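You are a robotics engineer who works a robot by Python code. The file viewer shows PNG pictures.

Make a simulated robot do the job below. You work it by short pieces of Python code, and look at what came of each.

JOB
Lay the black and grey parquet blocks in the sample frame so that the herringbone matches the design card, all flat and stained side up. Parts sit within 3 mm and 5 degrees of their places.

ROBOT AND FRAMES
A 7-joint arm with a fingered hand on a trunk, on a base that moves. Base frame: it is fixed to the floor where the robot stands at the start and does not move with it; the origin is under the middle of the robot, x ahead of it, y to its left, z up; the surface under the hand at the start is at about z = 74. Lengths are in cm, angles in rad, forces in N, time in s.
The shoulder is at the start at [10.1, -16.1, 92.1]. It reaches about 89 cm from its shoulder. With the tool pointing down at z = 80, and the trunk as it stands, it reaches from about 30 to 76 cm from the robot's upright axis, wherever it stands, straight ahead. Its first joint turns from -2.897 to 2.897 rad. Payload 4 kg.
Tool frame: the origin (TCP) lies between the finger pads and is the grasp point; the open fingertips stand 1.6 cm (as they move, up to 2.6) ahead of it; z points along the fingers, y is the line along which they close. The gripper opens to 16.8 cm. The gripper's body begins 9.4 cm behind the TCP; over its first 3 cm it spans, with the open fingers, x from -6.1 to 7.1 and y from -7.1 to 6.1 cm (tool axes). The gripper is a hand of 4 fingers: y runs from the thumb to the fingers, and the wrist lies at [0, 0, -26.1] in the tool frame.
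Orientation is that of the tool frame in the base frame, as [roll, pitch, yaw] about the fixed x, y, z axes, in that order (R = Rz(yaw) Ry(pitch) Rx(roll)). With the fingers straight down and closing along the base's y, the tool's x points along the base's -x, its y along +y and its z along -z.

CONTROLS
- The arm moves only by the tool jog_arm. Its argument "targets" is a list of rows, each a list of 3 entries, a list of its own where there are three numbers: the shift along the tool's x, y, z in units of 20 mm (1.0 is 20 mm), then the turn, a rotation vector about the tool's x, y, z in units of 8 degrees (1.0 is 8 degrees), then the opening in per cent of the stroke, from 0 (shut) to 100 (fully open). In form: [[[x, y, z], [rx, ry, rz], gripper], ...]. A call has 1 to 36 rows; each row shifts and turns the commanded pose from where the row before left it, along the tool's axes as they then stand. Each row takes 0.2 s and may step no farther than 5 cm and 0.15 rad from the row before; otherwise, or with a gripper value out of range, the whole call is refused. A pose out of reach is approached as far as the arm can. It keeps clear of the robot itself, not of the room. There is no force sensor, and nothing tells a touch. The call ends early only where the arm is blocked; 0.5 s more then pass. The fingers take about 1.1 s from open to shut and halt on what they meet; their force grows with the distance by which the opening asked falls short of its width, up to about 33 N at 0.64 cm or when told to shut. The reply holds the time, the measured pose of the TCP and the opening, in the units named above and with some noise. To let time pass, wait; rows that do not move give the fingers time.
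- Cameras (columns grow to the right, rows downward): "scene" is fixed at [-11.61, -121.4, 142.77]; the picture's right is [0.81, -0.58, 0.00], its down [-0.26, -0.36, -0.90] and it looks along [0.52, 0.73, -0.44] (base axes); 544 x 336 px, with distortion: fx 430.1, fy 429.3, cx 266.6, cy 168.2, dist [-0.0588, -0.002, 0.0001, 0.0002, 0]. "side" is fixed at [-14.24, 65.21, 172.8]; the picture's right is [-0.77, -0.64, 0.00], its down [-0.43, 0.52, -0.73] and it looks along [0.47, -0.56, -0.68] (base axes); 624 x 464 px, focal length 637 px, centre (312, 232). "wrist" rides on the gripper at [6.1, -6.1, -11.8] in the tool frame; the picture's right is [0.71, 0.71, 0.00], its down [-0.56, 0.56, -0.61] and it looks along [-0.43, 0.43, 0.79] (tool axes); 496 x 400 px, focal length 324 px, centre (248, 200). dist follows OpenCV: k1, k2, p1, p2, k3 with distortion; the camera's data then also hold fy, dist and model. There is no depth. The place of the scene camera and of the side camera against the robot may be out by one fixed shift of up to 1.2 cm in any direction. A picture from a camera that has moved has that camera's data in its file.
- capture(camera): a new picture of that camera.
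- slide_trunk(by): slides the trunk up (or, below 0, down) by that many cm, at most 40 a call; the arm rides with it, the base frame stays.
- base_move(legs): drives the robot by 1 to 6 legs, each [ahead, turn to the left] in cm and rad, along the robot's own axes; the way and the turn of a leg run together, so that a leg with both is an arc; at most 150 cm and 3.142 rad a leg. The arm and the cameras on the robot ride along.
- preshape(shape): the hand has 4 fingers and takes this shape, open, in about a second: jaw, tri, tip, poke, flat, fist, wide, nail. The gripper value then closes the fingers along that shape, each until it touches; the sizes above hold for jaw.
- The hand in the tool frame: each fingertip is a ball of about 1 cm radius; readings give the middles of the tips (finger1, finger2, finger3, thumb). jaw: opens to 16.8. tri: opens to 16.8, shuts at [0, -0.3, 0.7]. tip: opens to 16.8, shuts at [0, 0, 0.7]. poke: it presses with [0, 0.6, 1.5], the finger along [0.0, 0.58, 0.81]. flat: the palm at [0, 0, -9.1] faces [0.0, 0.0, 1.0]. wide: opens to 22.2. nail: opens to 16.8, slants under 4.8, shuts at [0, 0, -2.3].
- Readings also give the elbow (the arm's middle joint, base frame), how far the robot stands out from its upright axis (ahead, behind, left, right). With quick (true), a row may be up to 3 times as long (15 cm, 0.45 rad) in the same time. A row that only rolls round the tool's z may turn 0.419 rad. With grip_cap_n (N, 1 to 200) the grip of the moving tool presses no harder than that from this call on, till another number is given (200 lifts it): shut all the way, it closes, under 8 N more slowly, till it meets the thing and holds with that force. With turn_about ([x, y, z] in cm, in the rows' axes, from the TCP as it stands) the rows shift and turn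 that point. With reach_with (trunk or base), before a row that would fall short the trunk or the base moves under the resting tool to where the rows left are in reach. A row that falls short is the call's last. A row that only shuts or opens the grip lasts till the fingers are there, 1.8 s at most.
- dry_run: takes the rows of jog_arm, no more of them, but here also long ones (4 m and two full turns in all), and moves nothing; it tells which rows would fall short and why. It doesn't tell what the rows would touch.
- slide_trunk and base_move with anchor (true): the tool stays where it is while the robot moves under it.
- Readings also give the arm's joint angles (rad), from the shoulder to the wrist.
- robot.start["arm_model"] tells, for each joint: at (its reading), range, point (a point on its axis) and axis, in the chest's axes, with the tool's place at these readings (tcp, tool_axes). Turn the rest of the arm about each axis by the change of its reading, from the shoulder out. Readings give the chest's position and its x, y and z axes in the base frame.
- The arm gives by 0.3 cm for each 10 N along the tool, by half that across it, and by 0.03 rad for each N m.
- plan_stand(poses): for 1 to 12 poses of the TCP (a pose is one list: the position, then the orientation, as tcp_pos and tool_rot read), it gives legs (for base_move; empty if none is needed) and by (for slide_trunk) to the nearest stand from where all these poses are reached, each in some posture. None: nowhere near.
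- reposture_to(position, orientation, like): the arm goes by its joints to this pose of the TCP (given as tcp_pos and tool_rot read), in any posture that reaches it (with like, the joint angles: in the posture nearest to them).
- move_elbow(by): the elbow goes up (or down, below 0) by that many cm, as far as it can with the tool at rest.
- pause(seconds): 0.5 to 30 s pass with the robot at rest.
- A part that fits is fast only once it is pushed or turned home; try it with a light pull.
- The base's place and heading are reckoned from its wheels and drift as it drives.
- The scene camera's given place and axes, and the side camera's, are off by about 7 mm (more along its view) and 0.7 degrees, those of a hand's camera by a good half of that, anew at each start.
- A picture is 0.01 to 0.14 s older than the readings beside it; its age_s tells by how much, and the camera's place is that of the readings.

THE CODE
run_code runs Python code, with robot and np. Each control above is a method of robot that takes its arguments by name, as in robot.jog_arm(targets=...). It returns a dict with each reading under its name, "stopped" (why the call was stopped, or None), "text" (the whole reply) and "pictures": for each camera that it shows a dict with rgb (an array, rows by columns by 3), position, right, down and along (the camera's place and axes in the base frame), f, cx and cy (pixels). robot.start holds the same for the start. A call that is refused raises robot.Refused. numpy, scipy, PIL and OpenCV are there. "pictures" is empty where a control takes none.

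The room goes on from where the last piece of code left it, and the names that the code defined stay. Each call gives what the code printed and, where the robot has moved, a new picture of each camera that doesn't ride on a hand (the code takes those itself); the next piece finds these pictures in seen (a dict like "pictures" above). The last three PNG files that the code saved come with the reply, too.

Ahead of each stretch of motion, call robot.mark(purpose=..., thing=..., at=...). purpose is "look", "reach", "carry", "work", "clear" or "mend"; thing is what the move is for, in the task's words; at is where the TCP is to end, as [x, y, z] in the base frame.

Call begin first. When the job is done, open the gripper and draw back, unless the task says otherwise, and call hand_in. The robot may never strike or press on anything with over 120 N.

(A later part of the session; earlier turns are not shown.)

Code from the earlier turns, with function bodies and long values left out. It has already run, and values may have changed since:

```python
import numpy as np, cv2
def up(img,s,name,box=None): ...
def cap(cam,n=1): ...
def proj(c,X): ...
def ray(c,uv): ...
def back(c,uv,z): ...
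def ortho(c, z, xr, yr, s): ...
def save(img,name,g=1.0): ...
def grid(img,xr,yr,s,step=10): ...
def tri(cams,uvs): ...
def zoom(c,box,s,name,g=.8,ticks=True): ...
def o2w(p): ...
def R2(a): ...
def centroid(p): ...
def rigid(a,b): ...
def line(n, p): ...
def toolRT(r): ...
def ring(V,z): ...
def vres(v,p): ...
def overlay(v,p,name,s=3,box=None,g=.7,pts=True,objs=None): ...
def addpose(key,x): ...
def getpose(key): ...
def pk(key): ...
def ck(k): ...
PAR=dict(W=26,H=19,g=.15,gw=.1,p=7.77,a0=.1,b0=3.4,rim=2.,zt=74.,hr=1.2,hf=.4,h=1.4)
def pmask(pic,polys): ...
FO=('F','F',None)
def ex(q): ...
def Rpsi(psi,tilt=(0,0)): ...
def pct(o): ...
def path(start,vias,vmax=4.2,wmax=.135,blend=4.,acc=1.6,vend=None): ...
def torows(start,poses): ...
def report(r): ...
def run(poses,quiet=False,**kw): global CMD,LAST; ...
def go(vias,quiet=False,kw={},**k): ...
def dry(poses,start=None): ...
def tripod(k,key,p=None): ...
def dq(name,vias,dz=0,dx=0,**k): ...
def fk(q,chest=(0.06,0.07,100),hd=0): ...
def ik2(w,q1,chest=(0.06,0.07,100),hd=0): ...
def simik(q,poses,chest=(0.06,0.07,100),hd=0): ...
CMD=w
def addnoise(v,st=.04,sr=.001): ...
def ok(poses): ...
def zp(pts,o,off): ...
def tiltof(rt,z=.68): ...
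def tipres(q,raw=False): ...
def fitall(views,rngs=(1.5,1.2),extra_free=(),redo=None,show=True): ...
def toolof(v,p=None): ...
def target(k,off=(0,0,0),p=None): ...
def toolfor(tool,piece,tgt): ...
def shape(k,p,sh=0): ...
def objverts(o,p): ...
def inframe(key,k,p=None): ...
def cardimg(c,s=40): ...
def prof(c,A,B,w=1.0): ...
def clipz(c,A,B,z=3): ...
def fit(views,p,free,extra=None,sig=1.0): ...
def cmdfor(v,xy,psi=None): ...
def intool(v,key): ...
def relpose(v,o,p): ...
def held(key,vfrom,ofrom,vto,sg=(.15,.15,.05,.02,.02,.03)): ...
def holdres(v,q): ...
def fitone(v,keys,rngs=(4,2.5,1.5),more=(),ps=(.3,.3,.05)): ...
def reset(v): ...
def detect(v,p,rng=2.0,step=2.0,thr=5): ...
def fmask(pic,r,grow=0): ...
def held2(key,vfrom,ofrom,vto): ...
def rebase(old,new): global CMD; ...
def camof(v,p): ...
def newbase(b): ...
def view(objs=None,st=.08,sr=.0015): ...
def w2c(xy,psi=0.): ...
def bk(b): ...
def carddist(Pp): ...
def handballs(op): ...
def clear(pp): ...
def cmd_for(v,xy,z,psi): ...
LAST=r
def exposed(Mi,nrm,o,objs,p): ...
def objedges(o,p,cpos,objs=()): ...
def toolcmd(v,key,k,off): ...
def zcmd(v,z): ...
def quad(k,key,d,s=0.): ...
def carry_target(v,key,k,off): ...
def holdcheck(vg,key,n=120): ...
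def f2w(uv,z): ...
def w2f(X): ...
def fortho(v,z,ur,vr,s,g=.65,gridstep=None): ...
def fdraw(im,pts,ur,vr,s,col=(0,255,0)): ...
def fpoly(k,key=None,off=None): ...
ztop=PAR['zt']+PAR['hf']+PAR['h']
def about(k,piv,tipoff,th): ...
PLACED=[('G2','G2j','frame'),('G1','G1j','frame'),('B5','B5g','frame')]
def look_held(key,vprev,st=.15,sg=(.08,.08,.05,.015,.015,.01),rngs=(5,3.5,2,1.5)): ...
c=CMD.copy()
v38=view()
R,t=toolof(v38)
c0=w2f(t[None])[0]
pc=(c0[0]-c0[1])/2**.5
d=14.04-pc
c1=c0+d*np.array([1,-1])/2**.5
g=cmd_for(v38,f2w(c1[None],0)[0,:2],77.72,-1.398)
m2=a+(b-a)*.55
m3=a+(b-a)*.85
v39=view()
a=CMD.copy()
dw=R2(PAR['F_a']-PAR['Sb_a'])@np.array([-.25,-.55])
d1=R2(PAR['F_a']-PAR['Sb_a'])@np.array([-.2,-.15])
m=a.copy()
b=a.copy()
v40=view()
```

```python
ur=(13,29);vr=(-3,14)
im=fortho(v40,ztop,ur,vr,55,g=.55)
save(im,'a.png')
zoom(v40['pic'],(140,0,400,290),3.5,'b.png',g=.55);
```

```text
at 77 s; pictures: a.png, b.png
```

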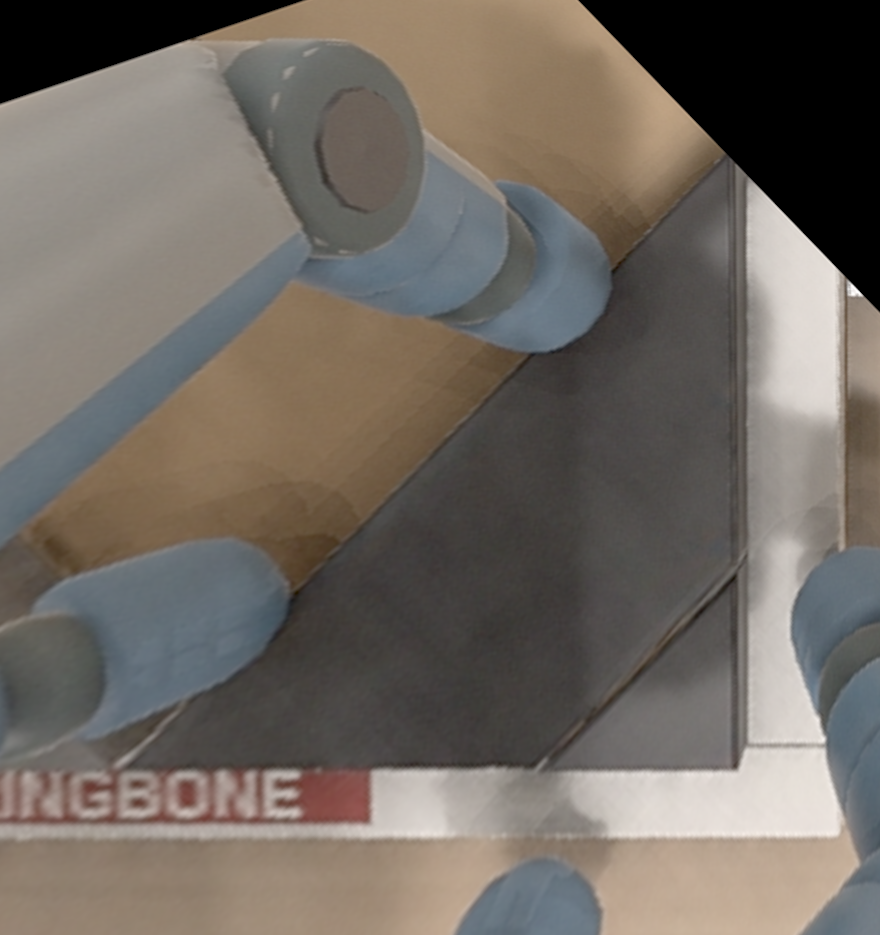

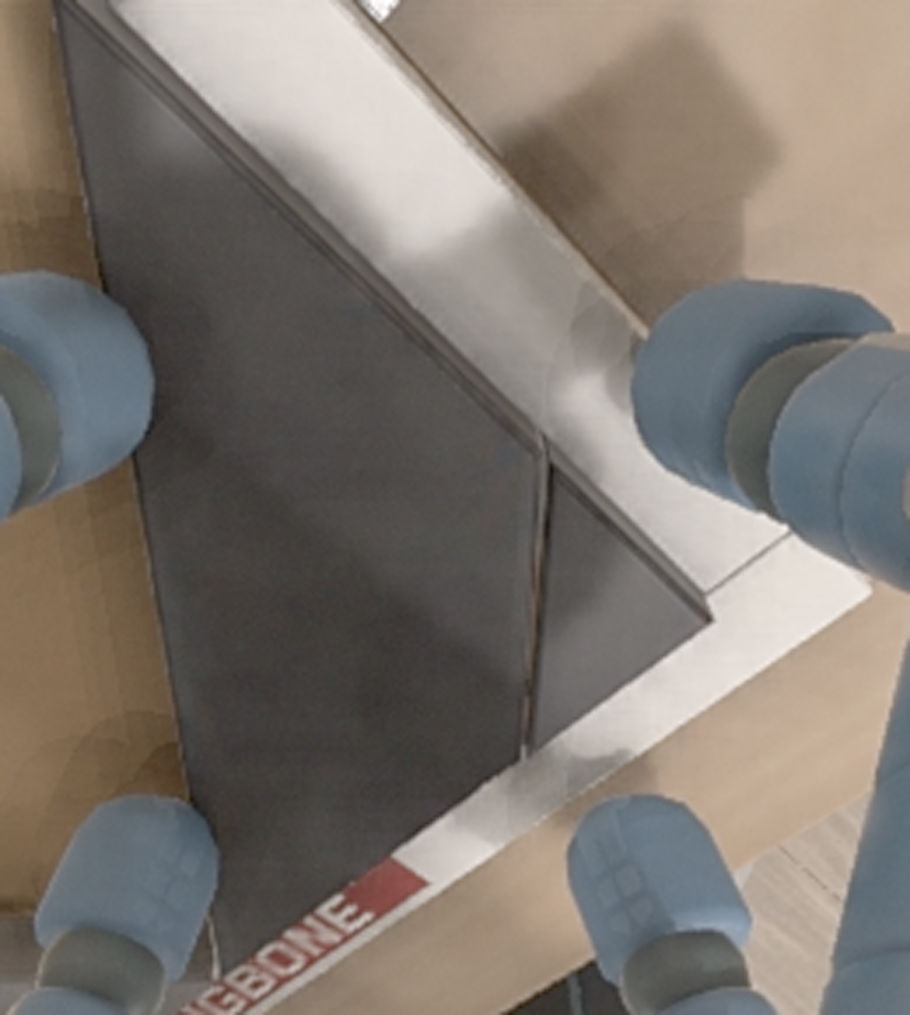

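```python
addpose('B4k',target('B4',np.array([.05,-.015,.004])));PLACED.append(('B4','B4k','frame'))
print(getpose('B3'),shape('B3',PAR).round(2).tolist())
cB3,eB3=quad('B3','B3',2.72,3.95);psiB3=getpose('B3')[2]+np.pi;print(cB3,eB3,psiB3)
hv=cB3+2.5*np.array([np.cos(eB3),np.sin(eB3)]);g=w2c(hv,psiB3);print(g)
a=CMD.copy();bo=R2(PAR['F_a']-PAR['Sb_a'])@np.array([-.35,.35])
p0=a.copy();p0[:2]+=bo;p0[2]+=.25
p1=p0.copy();p1[2]=81.5;p1[3]+=.05
p2=np.r_[(p1[:2]+g[:2])/2,84,(p1[3]+g[2])/2,10,0,0]
p3=np.r_[g[:2],81.5,g[2],10.4,0,0]
pp=[p0]+list(path(p0,[p1,p2,p3]));print(len(pp));print(np.round(pp,2));clear(pp);print(ok(pp))
g2=w2c(cB3,psiB3);clear([np.r_[g2[:2],76.2,g2[2],10.4,0,0]])
```

```text
[ 62.22796668 -46.82238331  -1.89128162] [[-8.26, -4.76], [-4.41, -8.61], [6.83, 2.63], [6.83, 10.32]]
[ 60.89051224 -44.70886905] 2.0357091972487975 1.2503110338513488
[ 59.91326184 -42.47672435   1.24869664]
24
[[ 41.61 -21.08  77.82  -1.43   9.     0.     0.  ]
 [ 41.61 -21.08  78.76  -1.42   9.     0.     0.  ]
 [ 41.86 -21.37  80.68  -1.36   9.03   0.     0.  ]
 [ 42.7  -22.36  81.58  -1.23   9.12   0.     0.  ]
 [ 43.61 -23.42  82.02  -1.09   9.22   0.     0.  ]
 [ 44.52 -24.49  82.3   -0.96   9.32   0.     0.  ]
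 [ 45.45 -25.57  82.55  -0.83   9.42   0.     0.  ]
 [ 46.37 -26.64  82.8   -0.7    9.52   0.     0.  ]
 [ 47.29 -27.72  83.05  -0.57   9.62   0.     0.  ]
 [ 48.21 -28.79  83.3   -0.43   9.72   0.     0.  ]
 [ 49.13 -29.87  83.51  -0.3    9.82   0.     0.  ]
 [ 50.05 -30.95  83.62  -0.17   9.9    0.     0.  ]
 [ 50.97 -32.02  83.65  -0.04   9.97   0.     0.  ]
 [ 51.89 -33.1   83.58   0.1   10.04   0.     0.  ]
 [ 52.81 -34.17  83.43   0.23  10.09   0.     0.  ]
 [ 53.73 -35.25  83.19   0.36  10.13   0.     0.  ]
 [ 54.65 -36.33  82.94   0.49  10.17   0.     0.  ]
 [ 55.57 -37.4   82.69   0.63  10.21   0.     0.  ]
 [ 56.49 -38.48  82.43   0.76  10.25   0.     0.  ]
 [ 57.41 -39.56  82.18   0.89  10.29   0.     0.  ]
 [ 58.33 -40.63  81.93   1.02  10.33   0.     0.  ]
 [ 59.21 -41.66  81.69   1.15  10.37   0.     0.  ]
 [ 59.74 -42.27  81.55   1.22  10.39   0.     0.  ]
 [ 59.91 -42.48  81.5    1.25  10.4    0.     0.  ]]
card clearance (np.float64(6.7), 23, [0.0, 6.4, 0.7, 1.2]) table back edge 25.1
True
card clearance (np.float64(3.5), 0, [0.0, 6.4, 0.7, 1.2]) table back edge 24.3
at 77 s; pictures: scene, side
```

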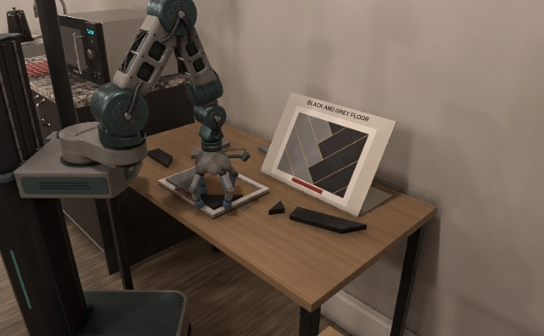

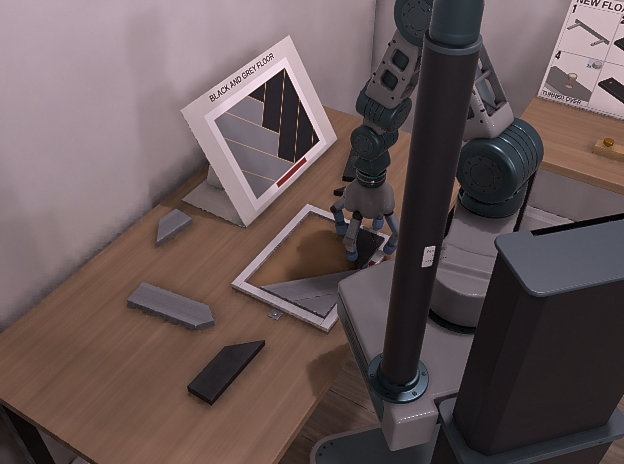

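```python
robot.mark(purpose='reach',thing='long black block',at=[g2[0],g2[1],76.3])
run(pp)
v41=view();addpose('B3a',getpose('B3'));v41['objs']=[('B3','B3a','table')];fitone(v41,['B3a'],(10,6,4,2.5,1.5));overlay(v41,PAR,'a.png',2)
```

```text
t 82.0 stopped None tcp [ 59.9  -42.42  81.46] psi 1.2530 err [-0.01  0.06 -0.04] [ 0.0056  0.001  -0.0043] open 10.27 
 tips [[6.13, 0.01, 0.71], [-0.01, 5.98, 0.7], [-6.09, 0.0, 0.65], [0.03, -6.15, 0.66]] 
 q [0.604, -0.761, 0.935, 1.309, -0.002, 0.902, -0.134] chest [6.1, -2.3, 109.92]
W42 n 337 res 0.21 tool [ 59.732 -42.344  81.489] -cmd [-0.181  0.133 -0.011] [ 0.0042  0.0037 -0.0057]
  B3a pose [ 62.357 -46.932  -1.882] inframe [32.015 11.053 -0.464] z,rx,ry [0, 0, 0] sd [0.084, 0.083, 0.002]
at 82 s; pictures: scene, side, a.png
```

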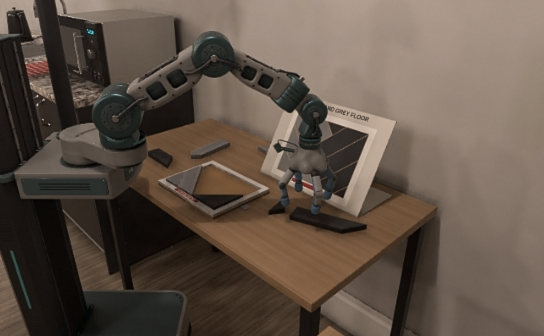

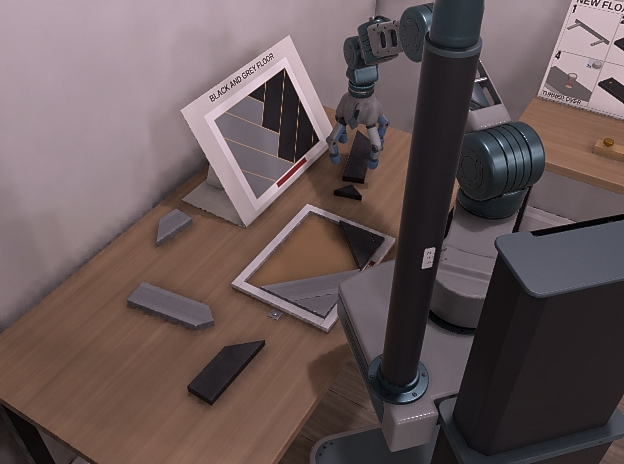

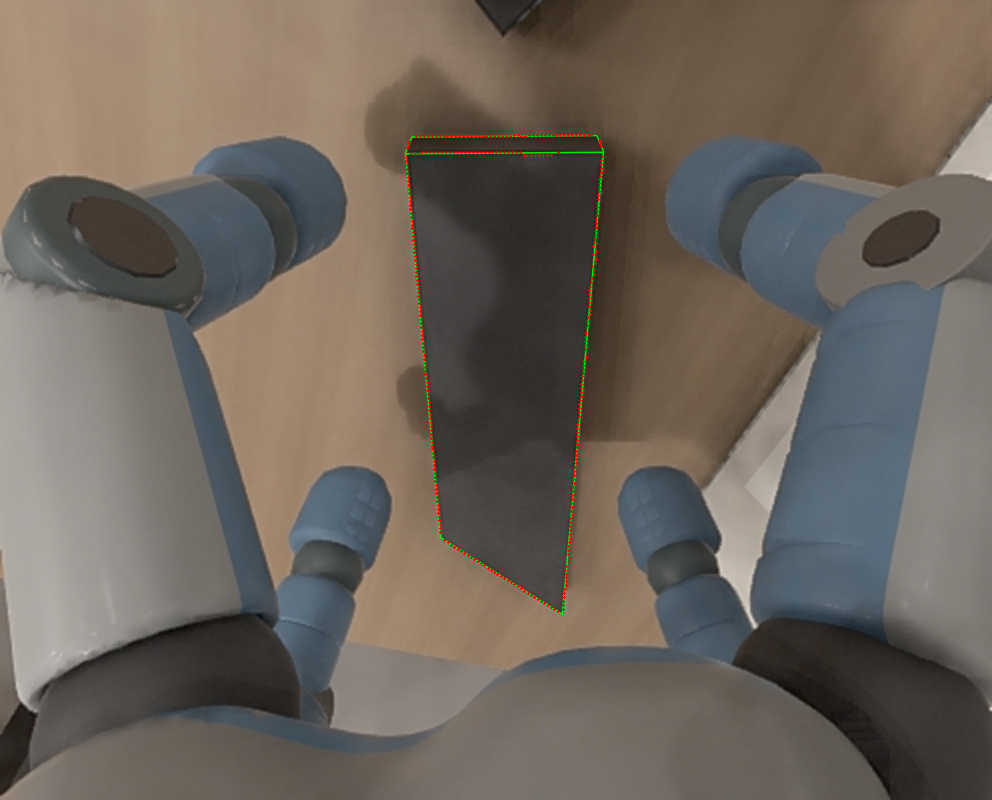

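```python
cB3,eB3=quad('B3','B3a',2.72,3.9);g=cmd_for(v41,cB3,76.42,PAR['B3a_a']+np.pi);print(g)
b=np.r_[g,10.4,0,0];m=b.copy();m[2]=78.6
go([m,b],vmax=2.5)
v42=view();addpose('B3b',getpose('B3a'));v42['objs']=[('B3','B3b','table')];fitone(v42,['B3b'],(6,4,2.5,1.5));overlay(v42,PAR,'a.png',2)
print(intool(v42,'B3b').round(2))
```

```text
[ 61.20133636 -45.00982188  76.43110574   1.25341911]
t 83.1 stopped None tcp [ 61.14 -44.9   76.42] psi 1.2510 err [-0.06  0.11 -0.01] [0.0056 0.001  0.0024] open 10.27 
 tips [[6.13, 0.01, 0.71], [-0.01, 6.11, 0.74], [-6.09, 0.0, 0.65], [0.03, -6.15, 0.66]] 
 q [0.538, -0.641, 1.119, 1.15, -0.002, 0.88, -0.187] chest [6.11, -2.29, 109.92]
W43 n 370 res 0.16 tool [ 60.996 -45.042  76.471] -cmd [-0.205 -0.033  0.04 ] [0.004  0.0023 0.0005]
  B3b pose [ 62.445 -47.047  -1.884] inframe [32.142 11.122 -0.466] z,rx,ry [0, 0, 0] sd [0.081, 0.08, 0.002]
[[ 6.78 -2.78  2.58]
 [ 2.92 -6.61  2.59]
 [-8.27  4.67  2.52]
 [-8.24 12.36  2.49]]
at 83 s; pictures: scene, side, a.png
```

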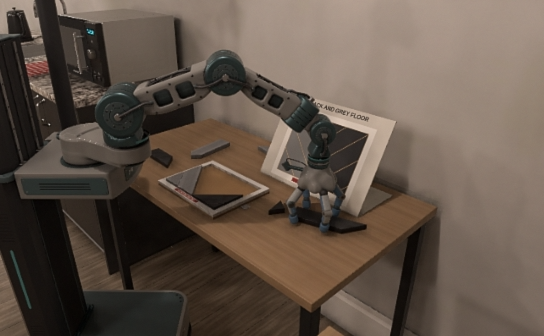

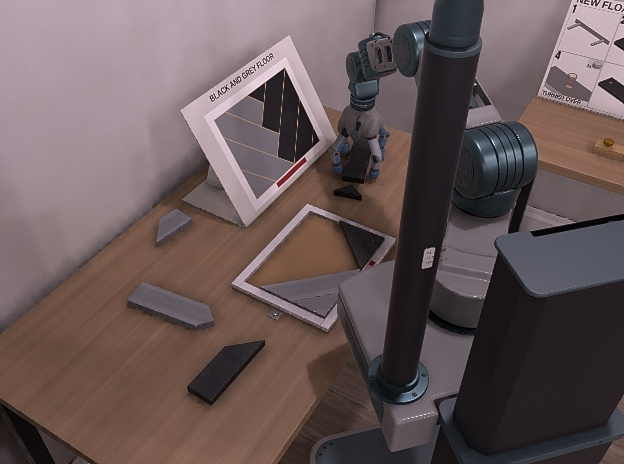

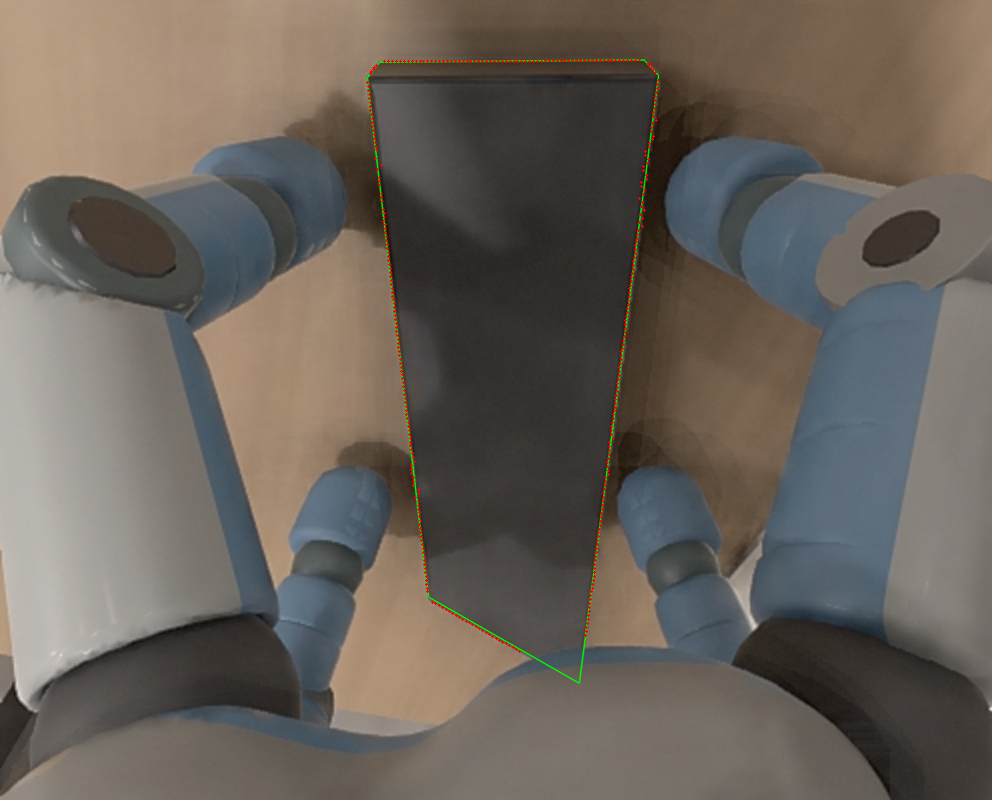

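```python
b=CMD.copy();b[:3]+=Rpsi(b[3])@np.array([.06,.06,.15]);m=b.copy();m[4]=9.2;b[4]=6.8
run([m,b],grip_cap_n=7)
v43=view();addpose('B3c',getpose('B3b'));v43['objs']=[('B3','B3c','table')];fitone(v43,['B3c'],(6,4,2.5,1.5));overlay(v43,PAR,'a.png',2)
print(intool(v43,'B3c').round(2))
```

```text
t 84.2 stopped None tcp [ 61.13 -44.8   76.28] psi 1.2530 err [-0.15  0.17 -0.  ] [0.0036 0.001  0.0004] open 7.97 
 tips [[4.97, 0.0, 0.7], [-0.03, 4.96, 0.7], [-4.82, 0.0, 0.56], [-0.02, -4.93, 0.59]] 
 q [0.536, -0.641, 1.122, 1.147, -0.002, 0.874, -0.187] chest [6.11, -2.3, 109.91]
W44 n 278 res 0.16 tool [ 61.091 -44.957  76.218] -cmd [-0.186  0.015 -0.063] [ 0.0019  0.0018 -0.0004]
  B3c pose [ 62.437 -46.97   -1.885] inframe [32.065 11.126 -0.466] z,rx,ry [0, 0, 0] sd [0.081, 0.08, 0.002]
[[ 6.75 -2.87  2.32]
 [ 2.89 -6.71  2.32]
 [-8.32  4.56  2.28]
 [-8.3  12.25  2.26]]
at 84 s; pictures: scene, side, a.png
```

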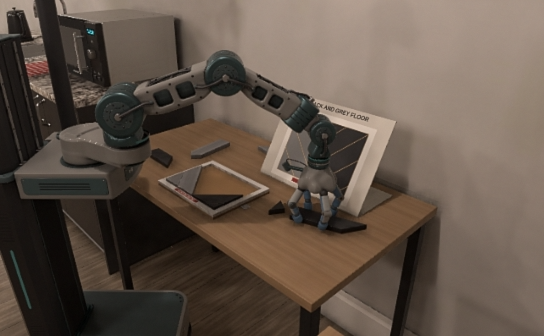

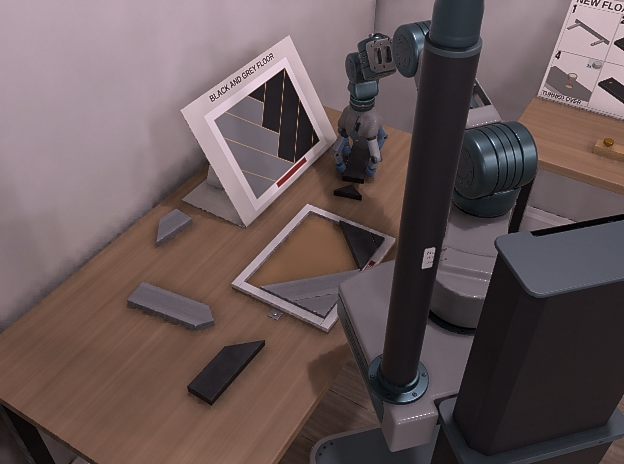

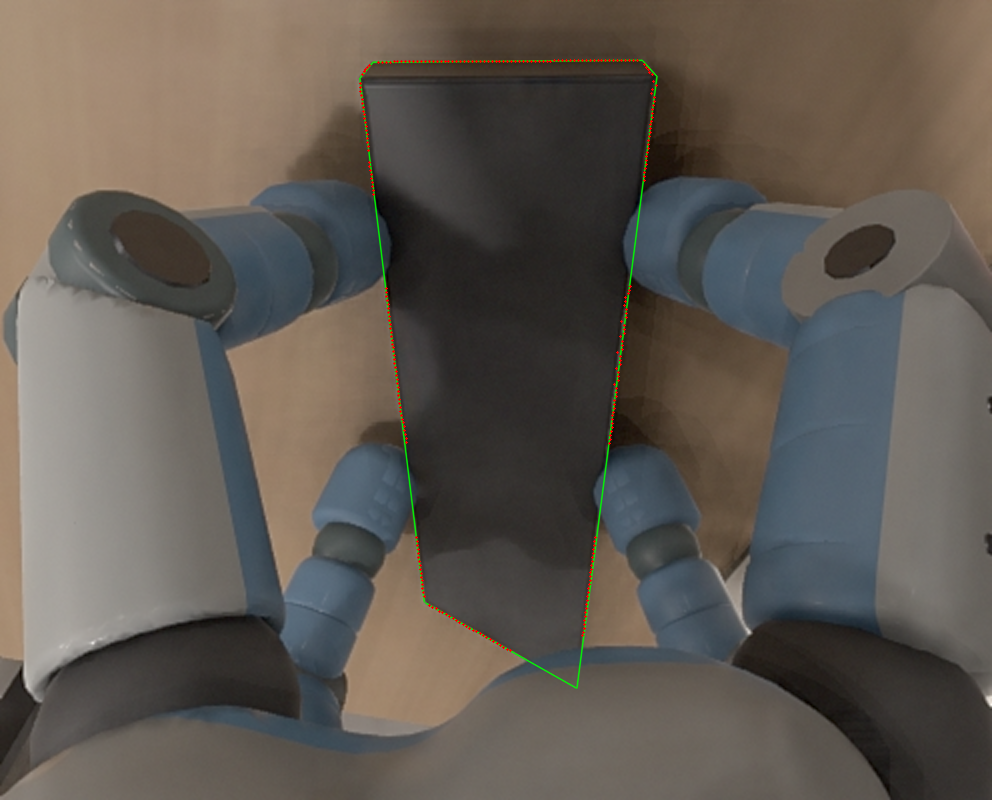

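```python
offB3=np.array([-.1,.46,0]);g=carry_target(v43,'B3c','B3',offB3);print(g)
robot.mark(purpose='carry',thing='long black block',at=[g[0],g[1],78.3])
a=CMD.copy();p1=a.copy();p1[2]=80.2;p2=np.r_[g[:2],80.6,g[2],a[4],0,0];p3=p2.copy();p3[2]=79.3
pp=list(path(a,[p1,p2,p3],vmax=3.6));print(np.round(pp,2));clear(pp);print(ok(pp))
X=intool(v43,'B3c');X=np.r_[X,(X+np.roll(X,1,0))/2]
print(min(carddist(X@Rpsi(w[3]).T+w[:3]).min() for w in pp))
```

```text
[ 45.09741923 -15.57913244   1.71867121]
[[ 61.28 -44.97  77.2    1.25   6.8    0.     0.  ]
 [ 60.99 -44.46  79.45   1.26   6.8    0.     0.  ]
 [ 59.41 -41.58  80.24   1.31   6.8    0.     0.  ]
 [ 57.76 -38.57  80.29   1.35   6.8    0.     0.  ]
 [ 56.1  -35.57  80.33   1.4    6.8    0.     0.  ]
 [ 54.45 -32.56  80.37   1.45   6.8    0.     0.  ]
 [ 52.79 -29.55  80.41   1.5    6.8    0.     0.  ]
 [ 51.14 -26.55  80.45   1.55   6.8    0.     0.  ]
 [ 49.48 -23.54  80.49   1.59   6.8    0.     0.  ]
 [ 47.83 -20.53  80.53   1.64   6.8    0.     0.  ]
 [ 46.17 -17.53  80.53   1.69   6.8    0.     0.  ]
 [ 45.11 -15.61  80.06   1.72   6.8    0.     0.  ]
 [ 45.1  -15.58  79.3    1.72   6.8    0.     0.  ]]
card clearance (np.float64(5.1), 0, [0.0, 4.6, 0.7, 1.2]) table back edge 24.6
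True
5.034804113455097
at 84 s; pictures: scene, side
```

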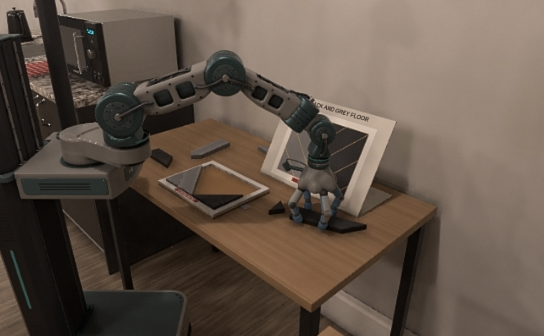

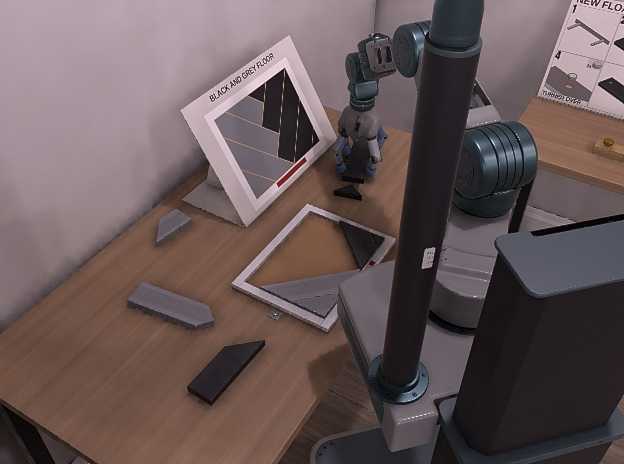

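```python
lift=a.copy();lift[2]=77.1;lift2=a.copy();lift2[2]=78.6
run([lift,lift2],quiet=True)
vv=view([]);vv['objs']=[held('B3l',v43,v43['objs'][0],vv)];fitone(vv,['B3l'],(3,2,1.5));print(intool(vv,'B3l').round(2));overlay(vv,PAR,'b.png',2)
assert np.abs(intool(vv,'B3l')-intool(v43,'B3c')).max()<.4 and len(vv['det'])>120 and np.median(np.abs(vres(vv,PAR)))<.4
p1=a.copy();p1[2]=80.3
run(list(path(CMD.copy(),[p1,p2,p3],vmax=3.6)))
v44=look_held('B3d',vv,st=.25,rngs=(8,5,3.5,2,1.5));overlay(v44,PAR,'a.png',2)
```

```text
W45 n 270 res 0.2 tool [ 61.021 -44.839  78.573] -cmd [-0.256  0.132 -0.027] [0.004  0.0024 0.0007]
  B3l pose [ 62.338 -46.864  -1.886] inframe [31.945 11.044 -0.468] z,rx,ry [2.269, -0.008, 0.016] sd [0.084, 0.083, 0.002]
   slip [-0.019 -0.019  0.081  0.011 -0.013  0.   ]
[[ 6.72 -2.9   2.45]
 [ 2.86 -6.74  2.36]
 [-8.35  4.53  2.3 ]
 [-8.33 12.22  2.37]]
t 87.8 stopped None tcp [ 44.92 -15.57  79.37] psi 1.7180 err [-0.18  0.01  0.07] [0.0056 0.005  0.0007] open 7.97 
 tips [[4.97, 0.0, 0.7], [-0.03, 4.96, 0.7], [-4.79, 0.05, 0.59], [-0.02, -4.93, 0.59]] 
 q [0.775, -1.593, 0.562, 2.173, -0.005, 0.412, 0.061] chest [6.25, -2.33, 110.03]
W46 n 439 res 0.15 tool [ 44.75  -15.564  79.3  ] -cmd [-0.348  0.015 -0.   ] [0.0021 0.0054 0.0014]
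  B3d pose [ 46.816 -16.774  -1.422] inframe [-0.15   0.263 -0.004] z,rx,ry [3.019, -0.004, 0.008] sd [0.013, 0.021, 0.001]
   slip [ 0.008 -0.019 -0.024 -0.003  0.007  0.001]
[[11.14, 4.46, 0.7], [14.98, 0.6, 0.74], [26.25, 11.79, 0.68], [26.28, 19.49, 0.62]]
at 88 s; pictures: scene, side, b.png, a.png
```

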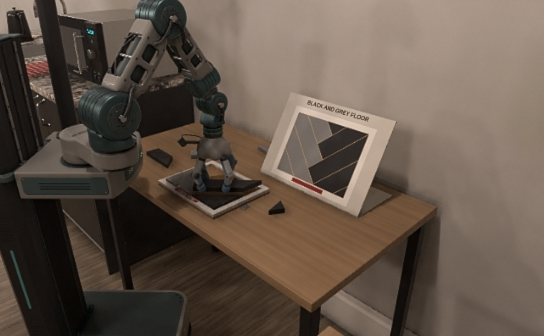

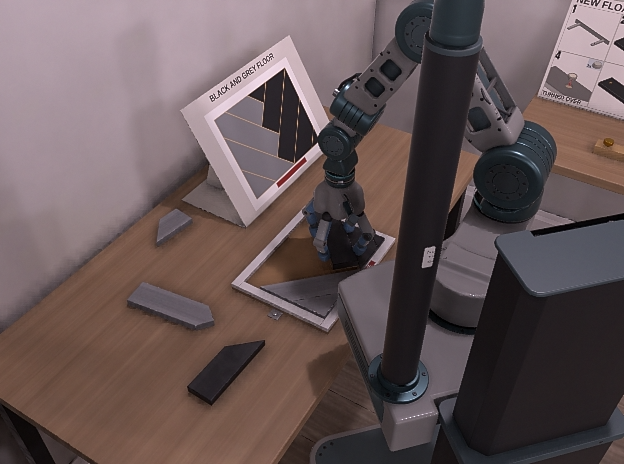

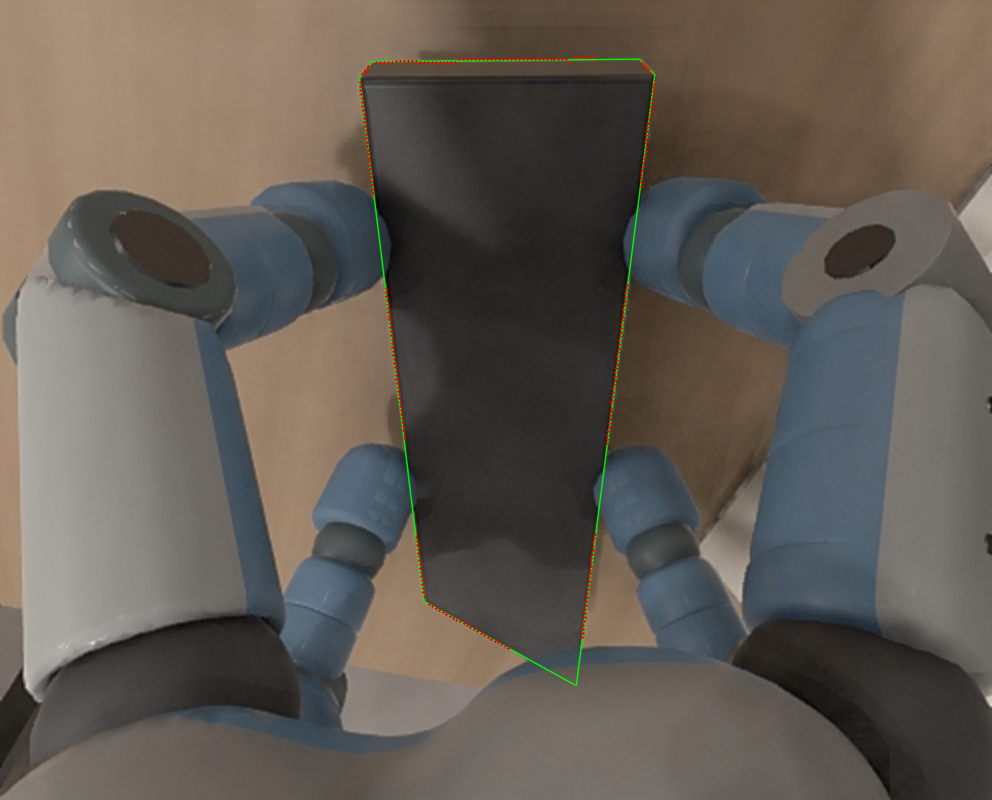

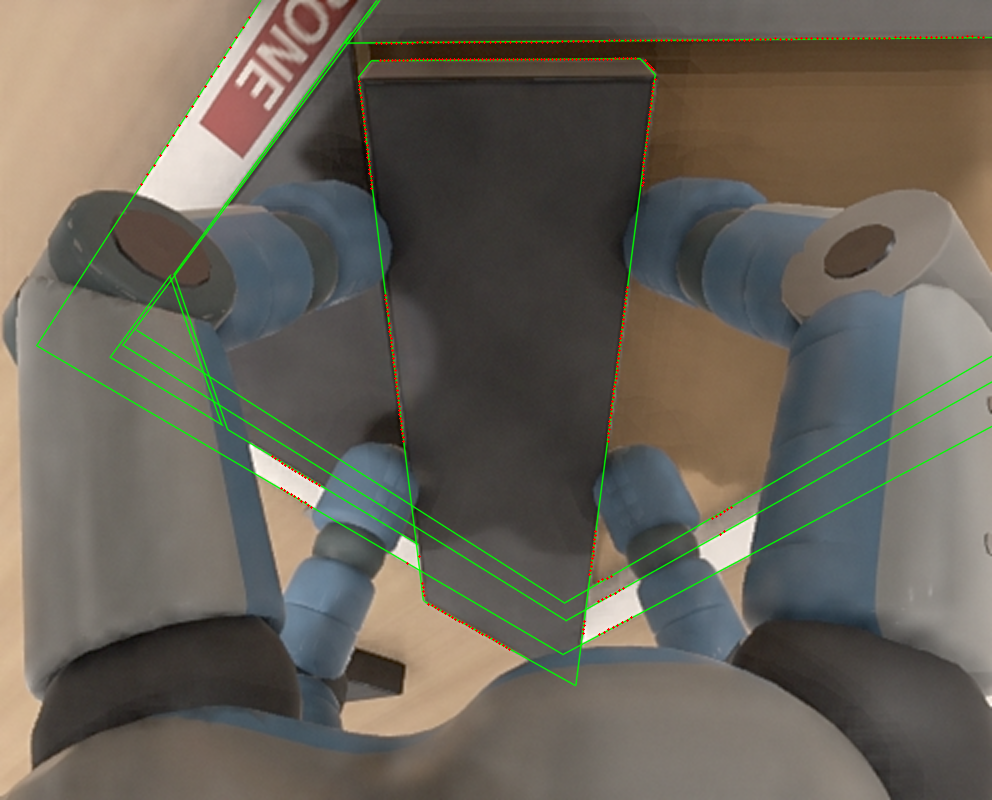

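```python
offB3=np.array([-.12,-.04,0.]);g=toolcmd(v44,'B3d','B3',offB3);print(g,CMD)
a=CMD.copy();m1=a.copy();m1[2]=78.75;m2=a.copy();m2[2]=78.36;b=np.r_[g[:2],78.33,g[2],a[4],0,0]
run([m1,m2,(m2+b)/2,b])
v45=look_held('B3e',v44,rngs=(4,2.5,2,1.5));overlay(v45,PAR,'a.png',2)
```

```text
[ 44.79778685 -15.6616707    1.72228355] [ 45.09741923 -15.57913244  79.3          1.71867121   6.8          0.           0.        ]
t 88.9 stopped None tcp [ 44.65 -15.49  78.33] psi 1.7170 err [-0.15  0.17  0.  ] [0.0056 0.005  0.0053] open 7.9 
 tips [[4.89, -0.03, 0.64], [-0.03, 4.96, 0.7], [-4.93, 0.01, 0.73], [0.07, -4.94, 0.75]] 
 q [0.777, -1.593, 0.588, 2.18, -0.007, 0.379, 0.061] chest [6.23, -2.3, 110.03]
W47 n 204 res 0.14 tool [ 44.493 -15.56   78.413] -cmd [-0.305  0.102  0.083] [0.0064 0.0057 0.0051]
  B3e pose [ 46.527 -16.775  -1.423] inframe [-0.193 -0.023 -0.004] z,rx,ry [2.12, -0.004, 0.012] sd [0.047, 0.041, 0.003]
   slip [ 0.    -0.026  0.005  0.     0.     0.   ]
[[11.1, 4.17, -0.18], [14.93, 0.31, -0.12], [26.21, 11.5, -0.23], [26.24, 19.19, -0.33]]
at 89 s; pictures: scene, side, a.png
```

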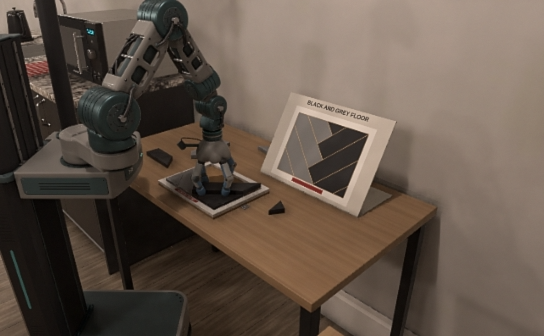

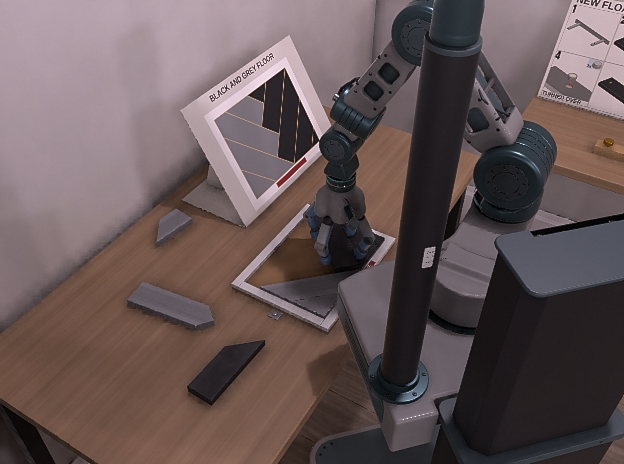

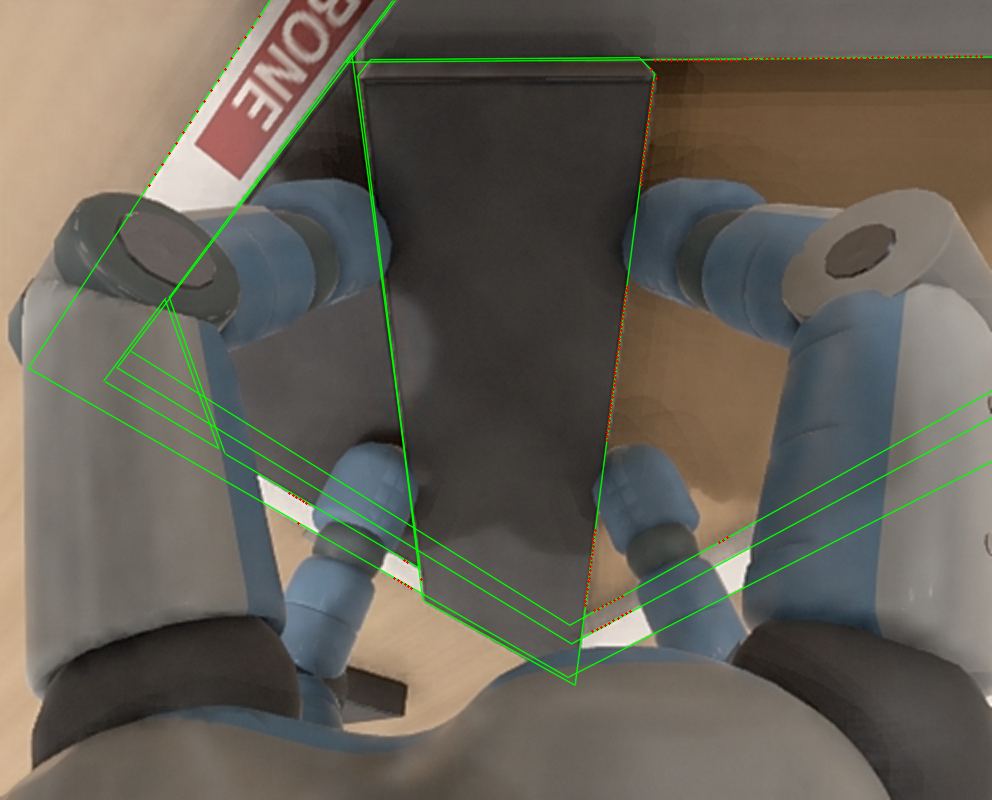

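```python
robot.mark(purpose='clear',thing='long black block',at=list(CMD[:3]))
c=CMD.copy();c1=c.copy();c1[4]=9.4
run([c,c1],grip_cap_n=1.5)
v46=view();addpose('B3f',getpose('B3e'));v46['objs']=[FO,('B3','B3f','frame')]+PLACED;fitone(v46,['B3f'],(6,4,2.5,1.5))
print(fpoly('B3','B3f').round(2).tolist());overlay(v46,PAR,'a.png',2);save(v46['pic']['rgb'],'c.png');zoom(v46['pic'],(100,0,400,360),3,'b.png',g=.55);
```

```text
t 90.0 stopped None tcp [ 44.66 -15.5   78.32] psi 1.7170 err [-0.14  0.16 -0.01] [0.0056 0.005  0.0053] open 9.41 
 tips [[5.65, -0.02, 0.51], [0.03, 5.6, 0.81], [-5.62, -0.02, 0.65], [0.02, -5.6, 0.57]] 
 q [0.777, -1.593, 0.588, 2.18, -0.005, 0.377, 0.061] chest [6.23, -2.3, 110.03]
W48 n 588 res 0.16 tool [ 44.508 -15.523  78.416] -cmd [-0.29   0.139  0.086] [0.0056 0.0053 0.0067]
  B3f pose [ 46.705 -16.853  -1.428] inframe [-0.089  0.141 -0.01 ] z,rx,ry [0, 0, 0] sd [0.031, 0.021, 0.001]
[[11.17, 4.39], [14.98, 0.51], [26.33, 11.63], [26.41, 19.33]]
at 90 s; pictures: scene, side, a.png, c.png, b.png
```

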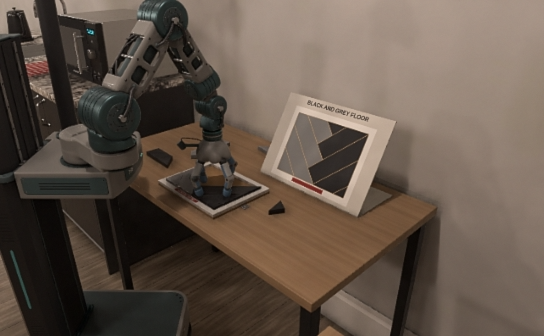

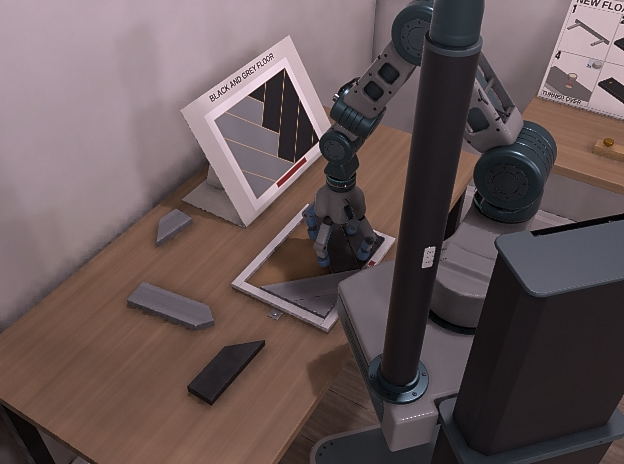

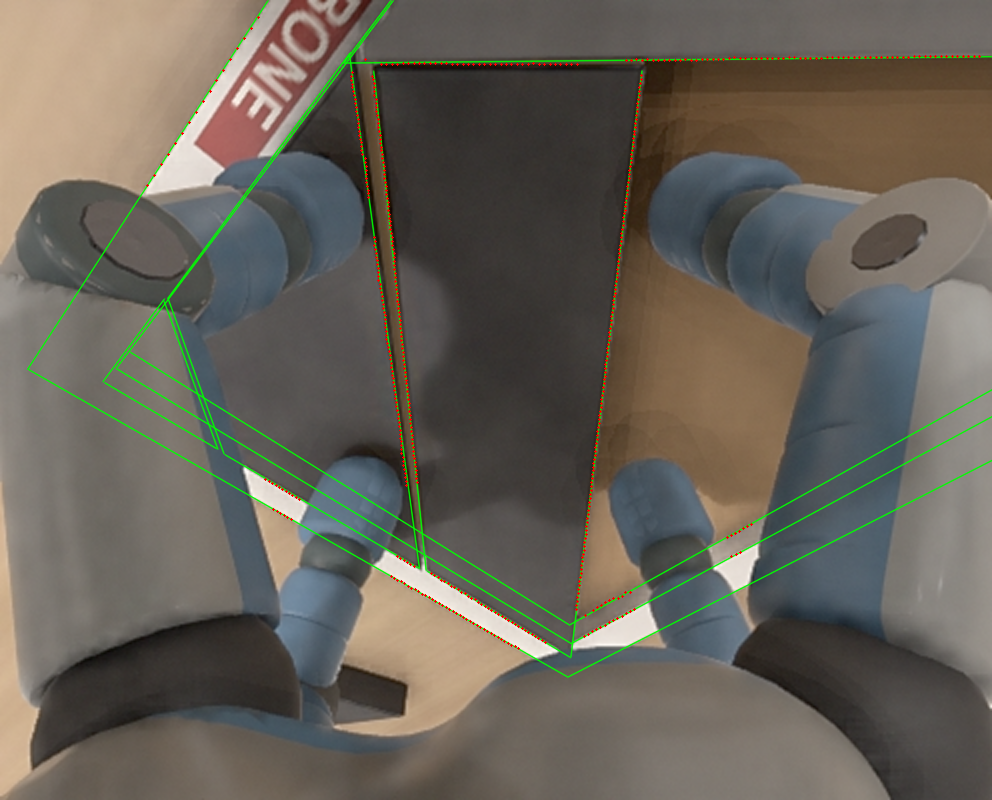

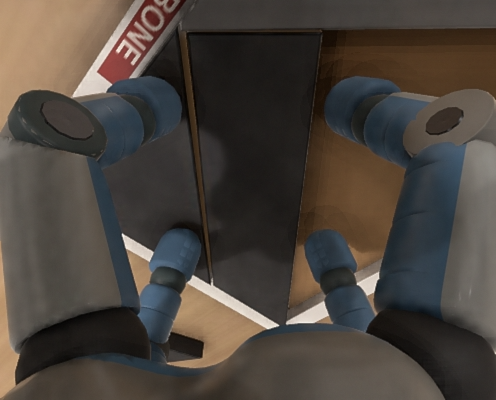

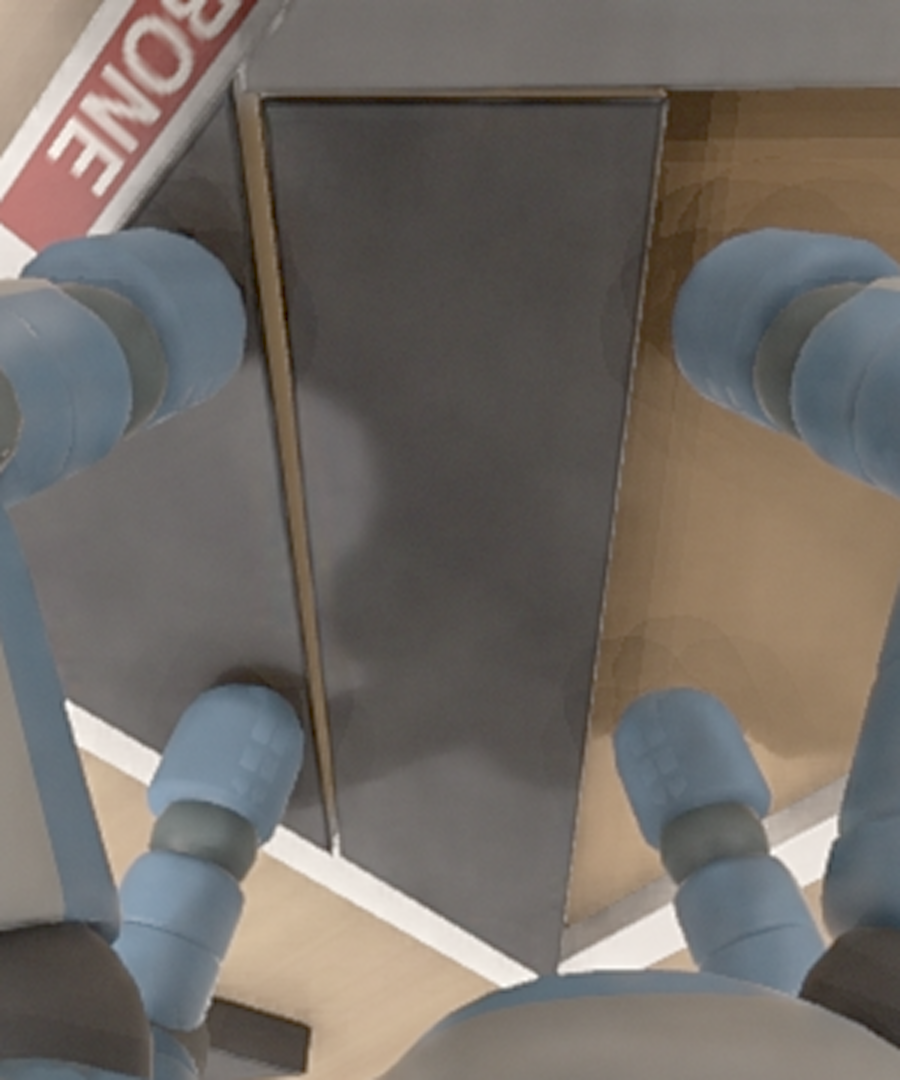

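```python
PLACED.append(('B3','B3f','frame'))
cG3,eG3=quad('G3','G3',2.72,3.0);psiG3=getpose('G3')[2]+np.pi/2;print(getpose('G3'),cG3,eG3,psiG3)
hv=cG3+2.0*np.array([np.cos(eG3),np.sin(eG3)]);g=w2c(hv,psiG3);print(g)
a=CMD.copy();p1=a.copy();p1[2]=82
p2=np.r_[(p1[:2]+g[:2])/2,83.5,(p1[3]+g[2])/2,10,0,0]
p3=np.r_[g[:2],81.5,g[2],10.4,0,0]
pp=list(path(a,[p1,p2,p3]));print(len(pp));print(np.round(pp,2));clear(pp);print(ok(pp))
g2=w2c(cG3,psiG3);b=np.r_[g2[:2],76.2,g2[2],10.4,0,0];clear([b]);print(ok(pp+[b]))
```

```text
[60.89114476 17.63654062  1.05889299] [58.49779966 17.09799116] -2.868097826233022 2.629689317549116
[56.81105114 16.56037338  2.62807492]
12
[[ 44.8  -15.66  79.22   1.72   9.4    0.     0.  ]
 [ 45.02 -15.05  81.39   1.74   9.42   0.     0.  ]
 [ 46.32 -11.59  82.38   1.84   9.55   0.     0.  ]
 [ 47.68  -7.94  82.72   1.94   9.69   0.     0.  ]
 [ 49.04  -4.29  83.06   2.04   9.82   0.     0.  ]
 [ 50.4   -0.63  83.3    2.14   9.95   0.     0.  ]
 [ 51.77   3.03  83.16   2.25  10.06   0.     0.  ]
 [ 53.13   6.68  82.73   2.35  10.15   0.     0.  ]
 [ 54.48  10.32  82.27   2.45  10.25   0.     0.  ]
 [ 55.78  13.79  81.84   2.55  10.33   0.     0.  ]
 [ 56.55  15.87  81.59   2.61  10.38   0.     0.  ]
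 [ 56.81  16.56  81.5    2.63  10.4    0.     0.  ]]
card clearance (np.float64(14.1), 6, [-6.2, 0.0, 0.7, 1.2]) table back edge 19.9
True
card clearance (np.float64(20.9), 0, [-7.7, 0.0, -5.7, 1.8]) table back edge 17.9
True
at 90 s; pictures: scene, side
```

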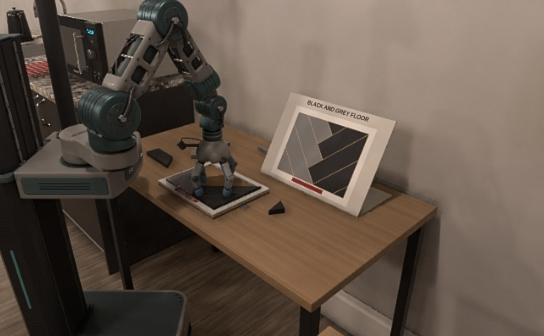

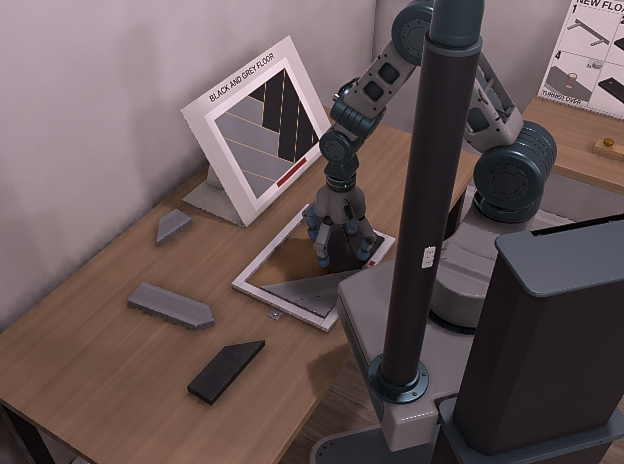

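```python
robot.mark(purpose='reach',thing='long grey block',at=[g2[0],g2[1],76.4])
run(pp,grip_cap_n=7)
v47=view();addpose('G3a',getpose('G3'));v47['objs']=[('G3','G3a','table')];fitone(v47,['G3a'],(10,6,4,2.5,1.5));overlay(v47,PAR,'a.png',2)
```

```text
t 93.0 stopped None tcp [56.72 16.76 81.45] psi 2.6260 err [-0.09  0.2  -0.05] [-0.0026  0.006   0.0021] open 10.14 
 tips [[6.13, 0.01, 0.63], [0.04, 6.07, 0.59], [-6.26, 0.02, 0.69], [-0.03, -6.1, 0.58]] 
 q [-0.024, -1.367, 0.822, 1.51, -0.009, 0.81, -0.271] chest [6.28, -2.34, 109.56]
W49 n 279 res 0.19 tool [56.543 16.754 81.484] -cmd [-0.268  0.194 -0.016] [-0.003   0.0034 -0.0023]
  G3a pose [60.865 17.73   1.063] inframe [-19.577  16.18    2.482] z,rx,ry [0, 0, 0] sd [0.085, 0.084, 0.002]
at 93 s; pictures: scene, side, a.png
```

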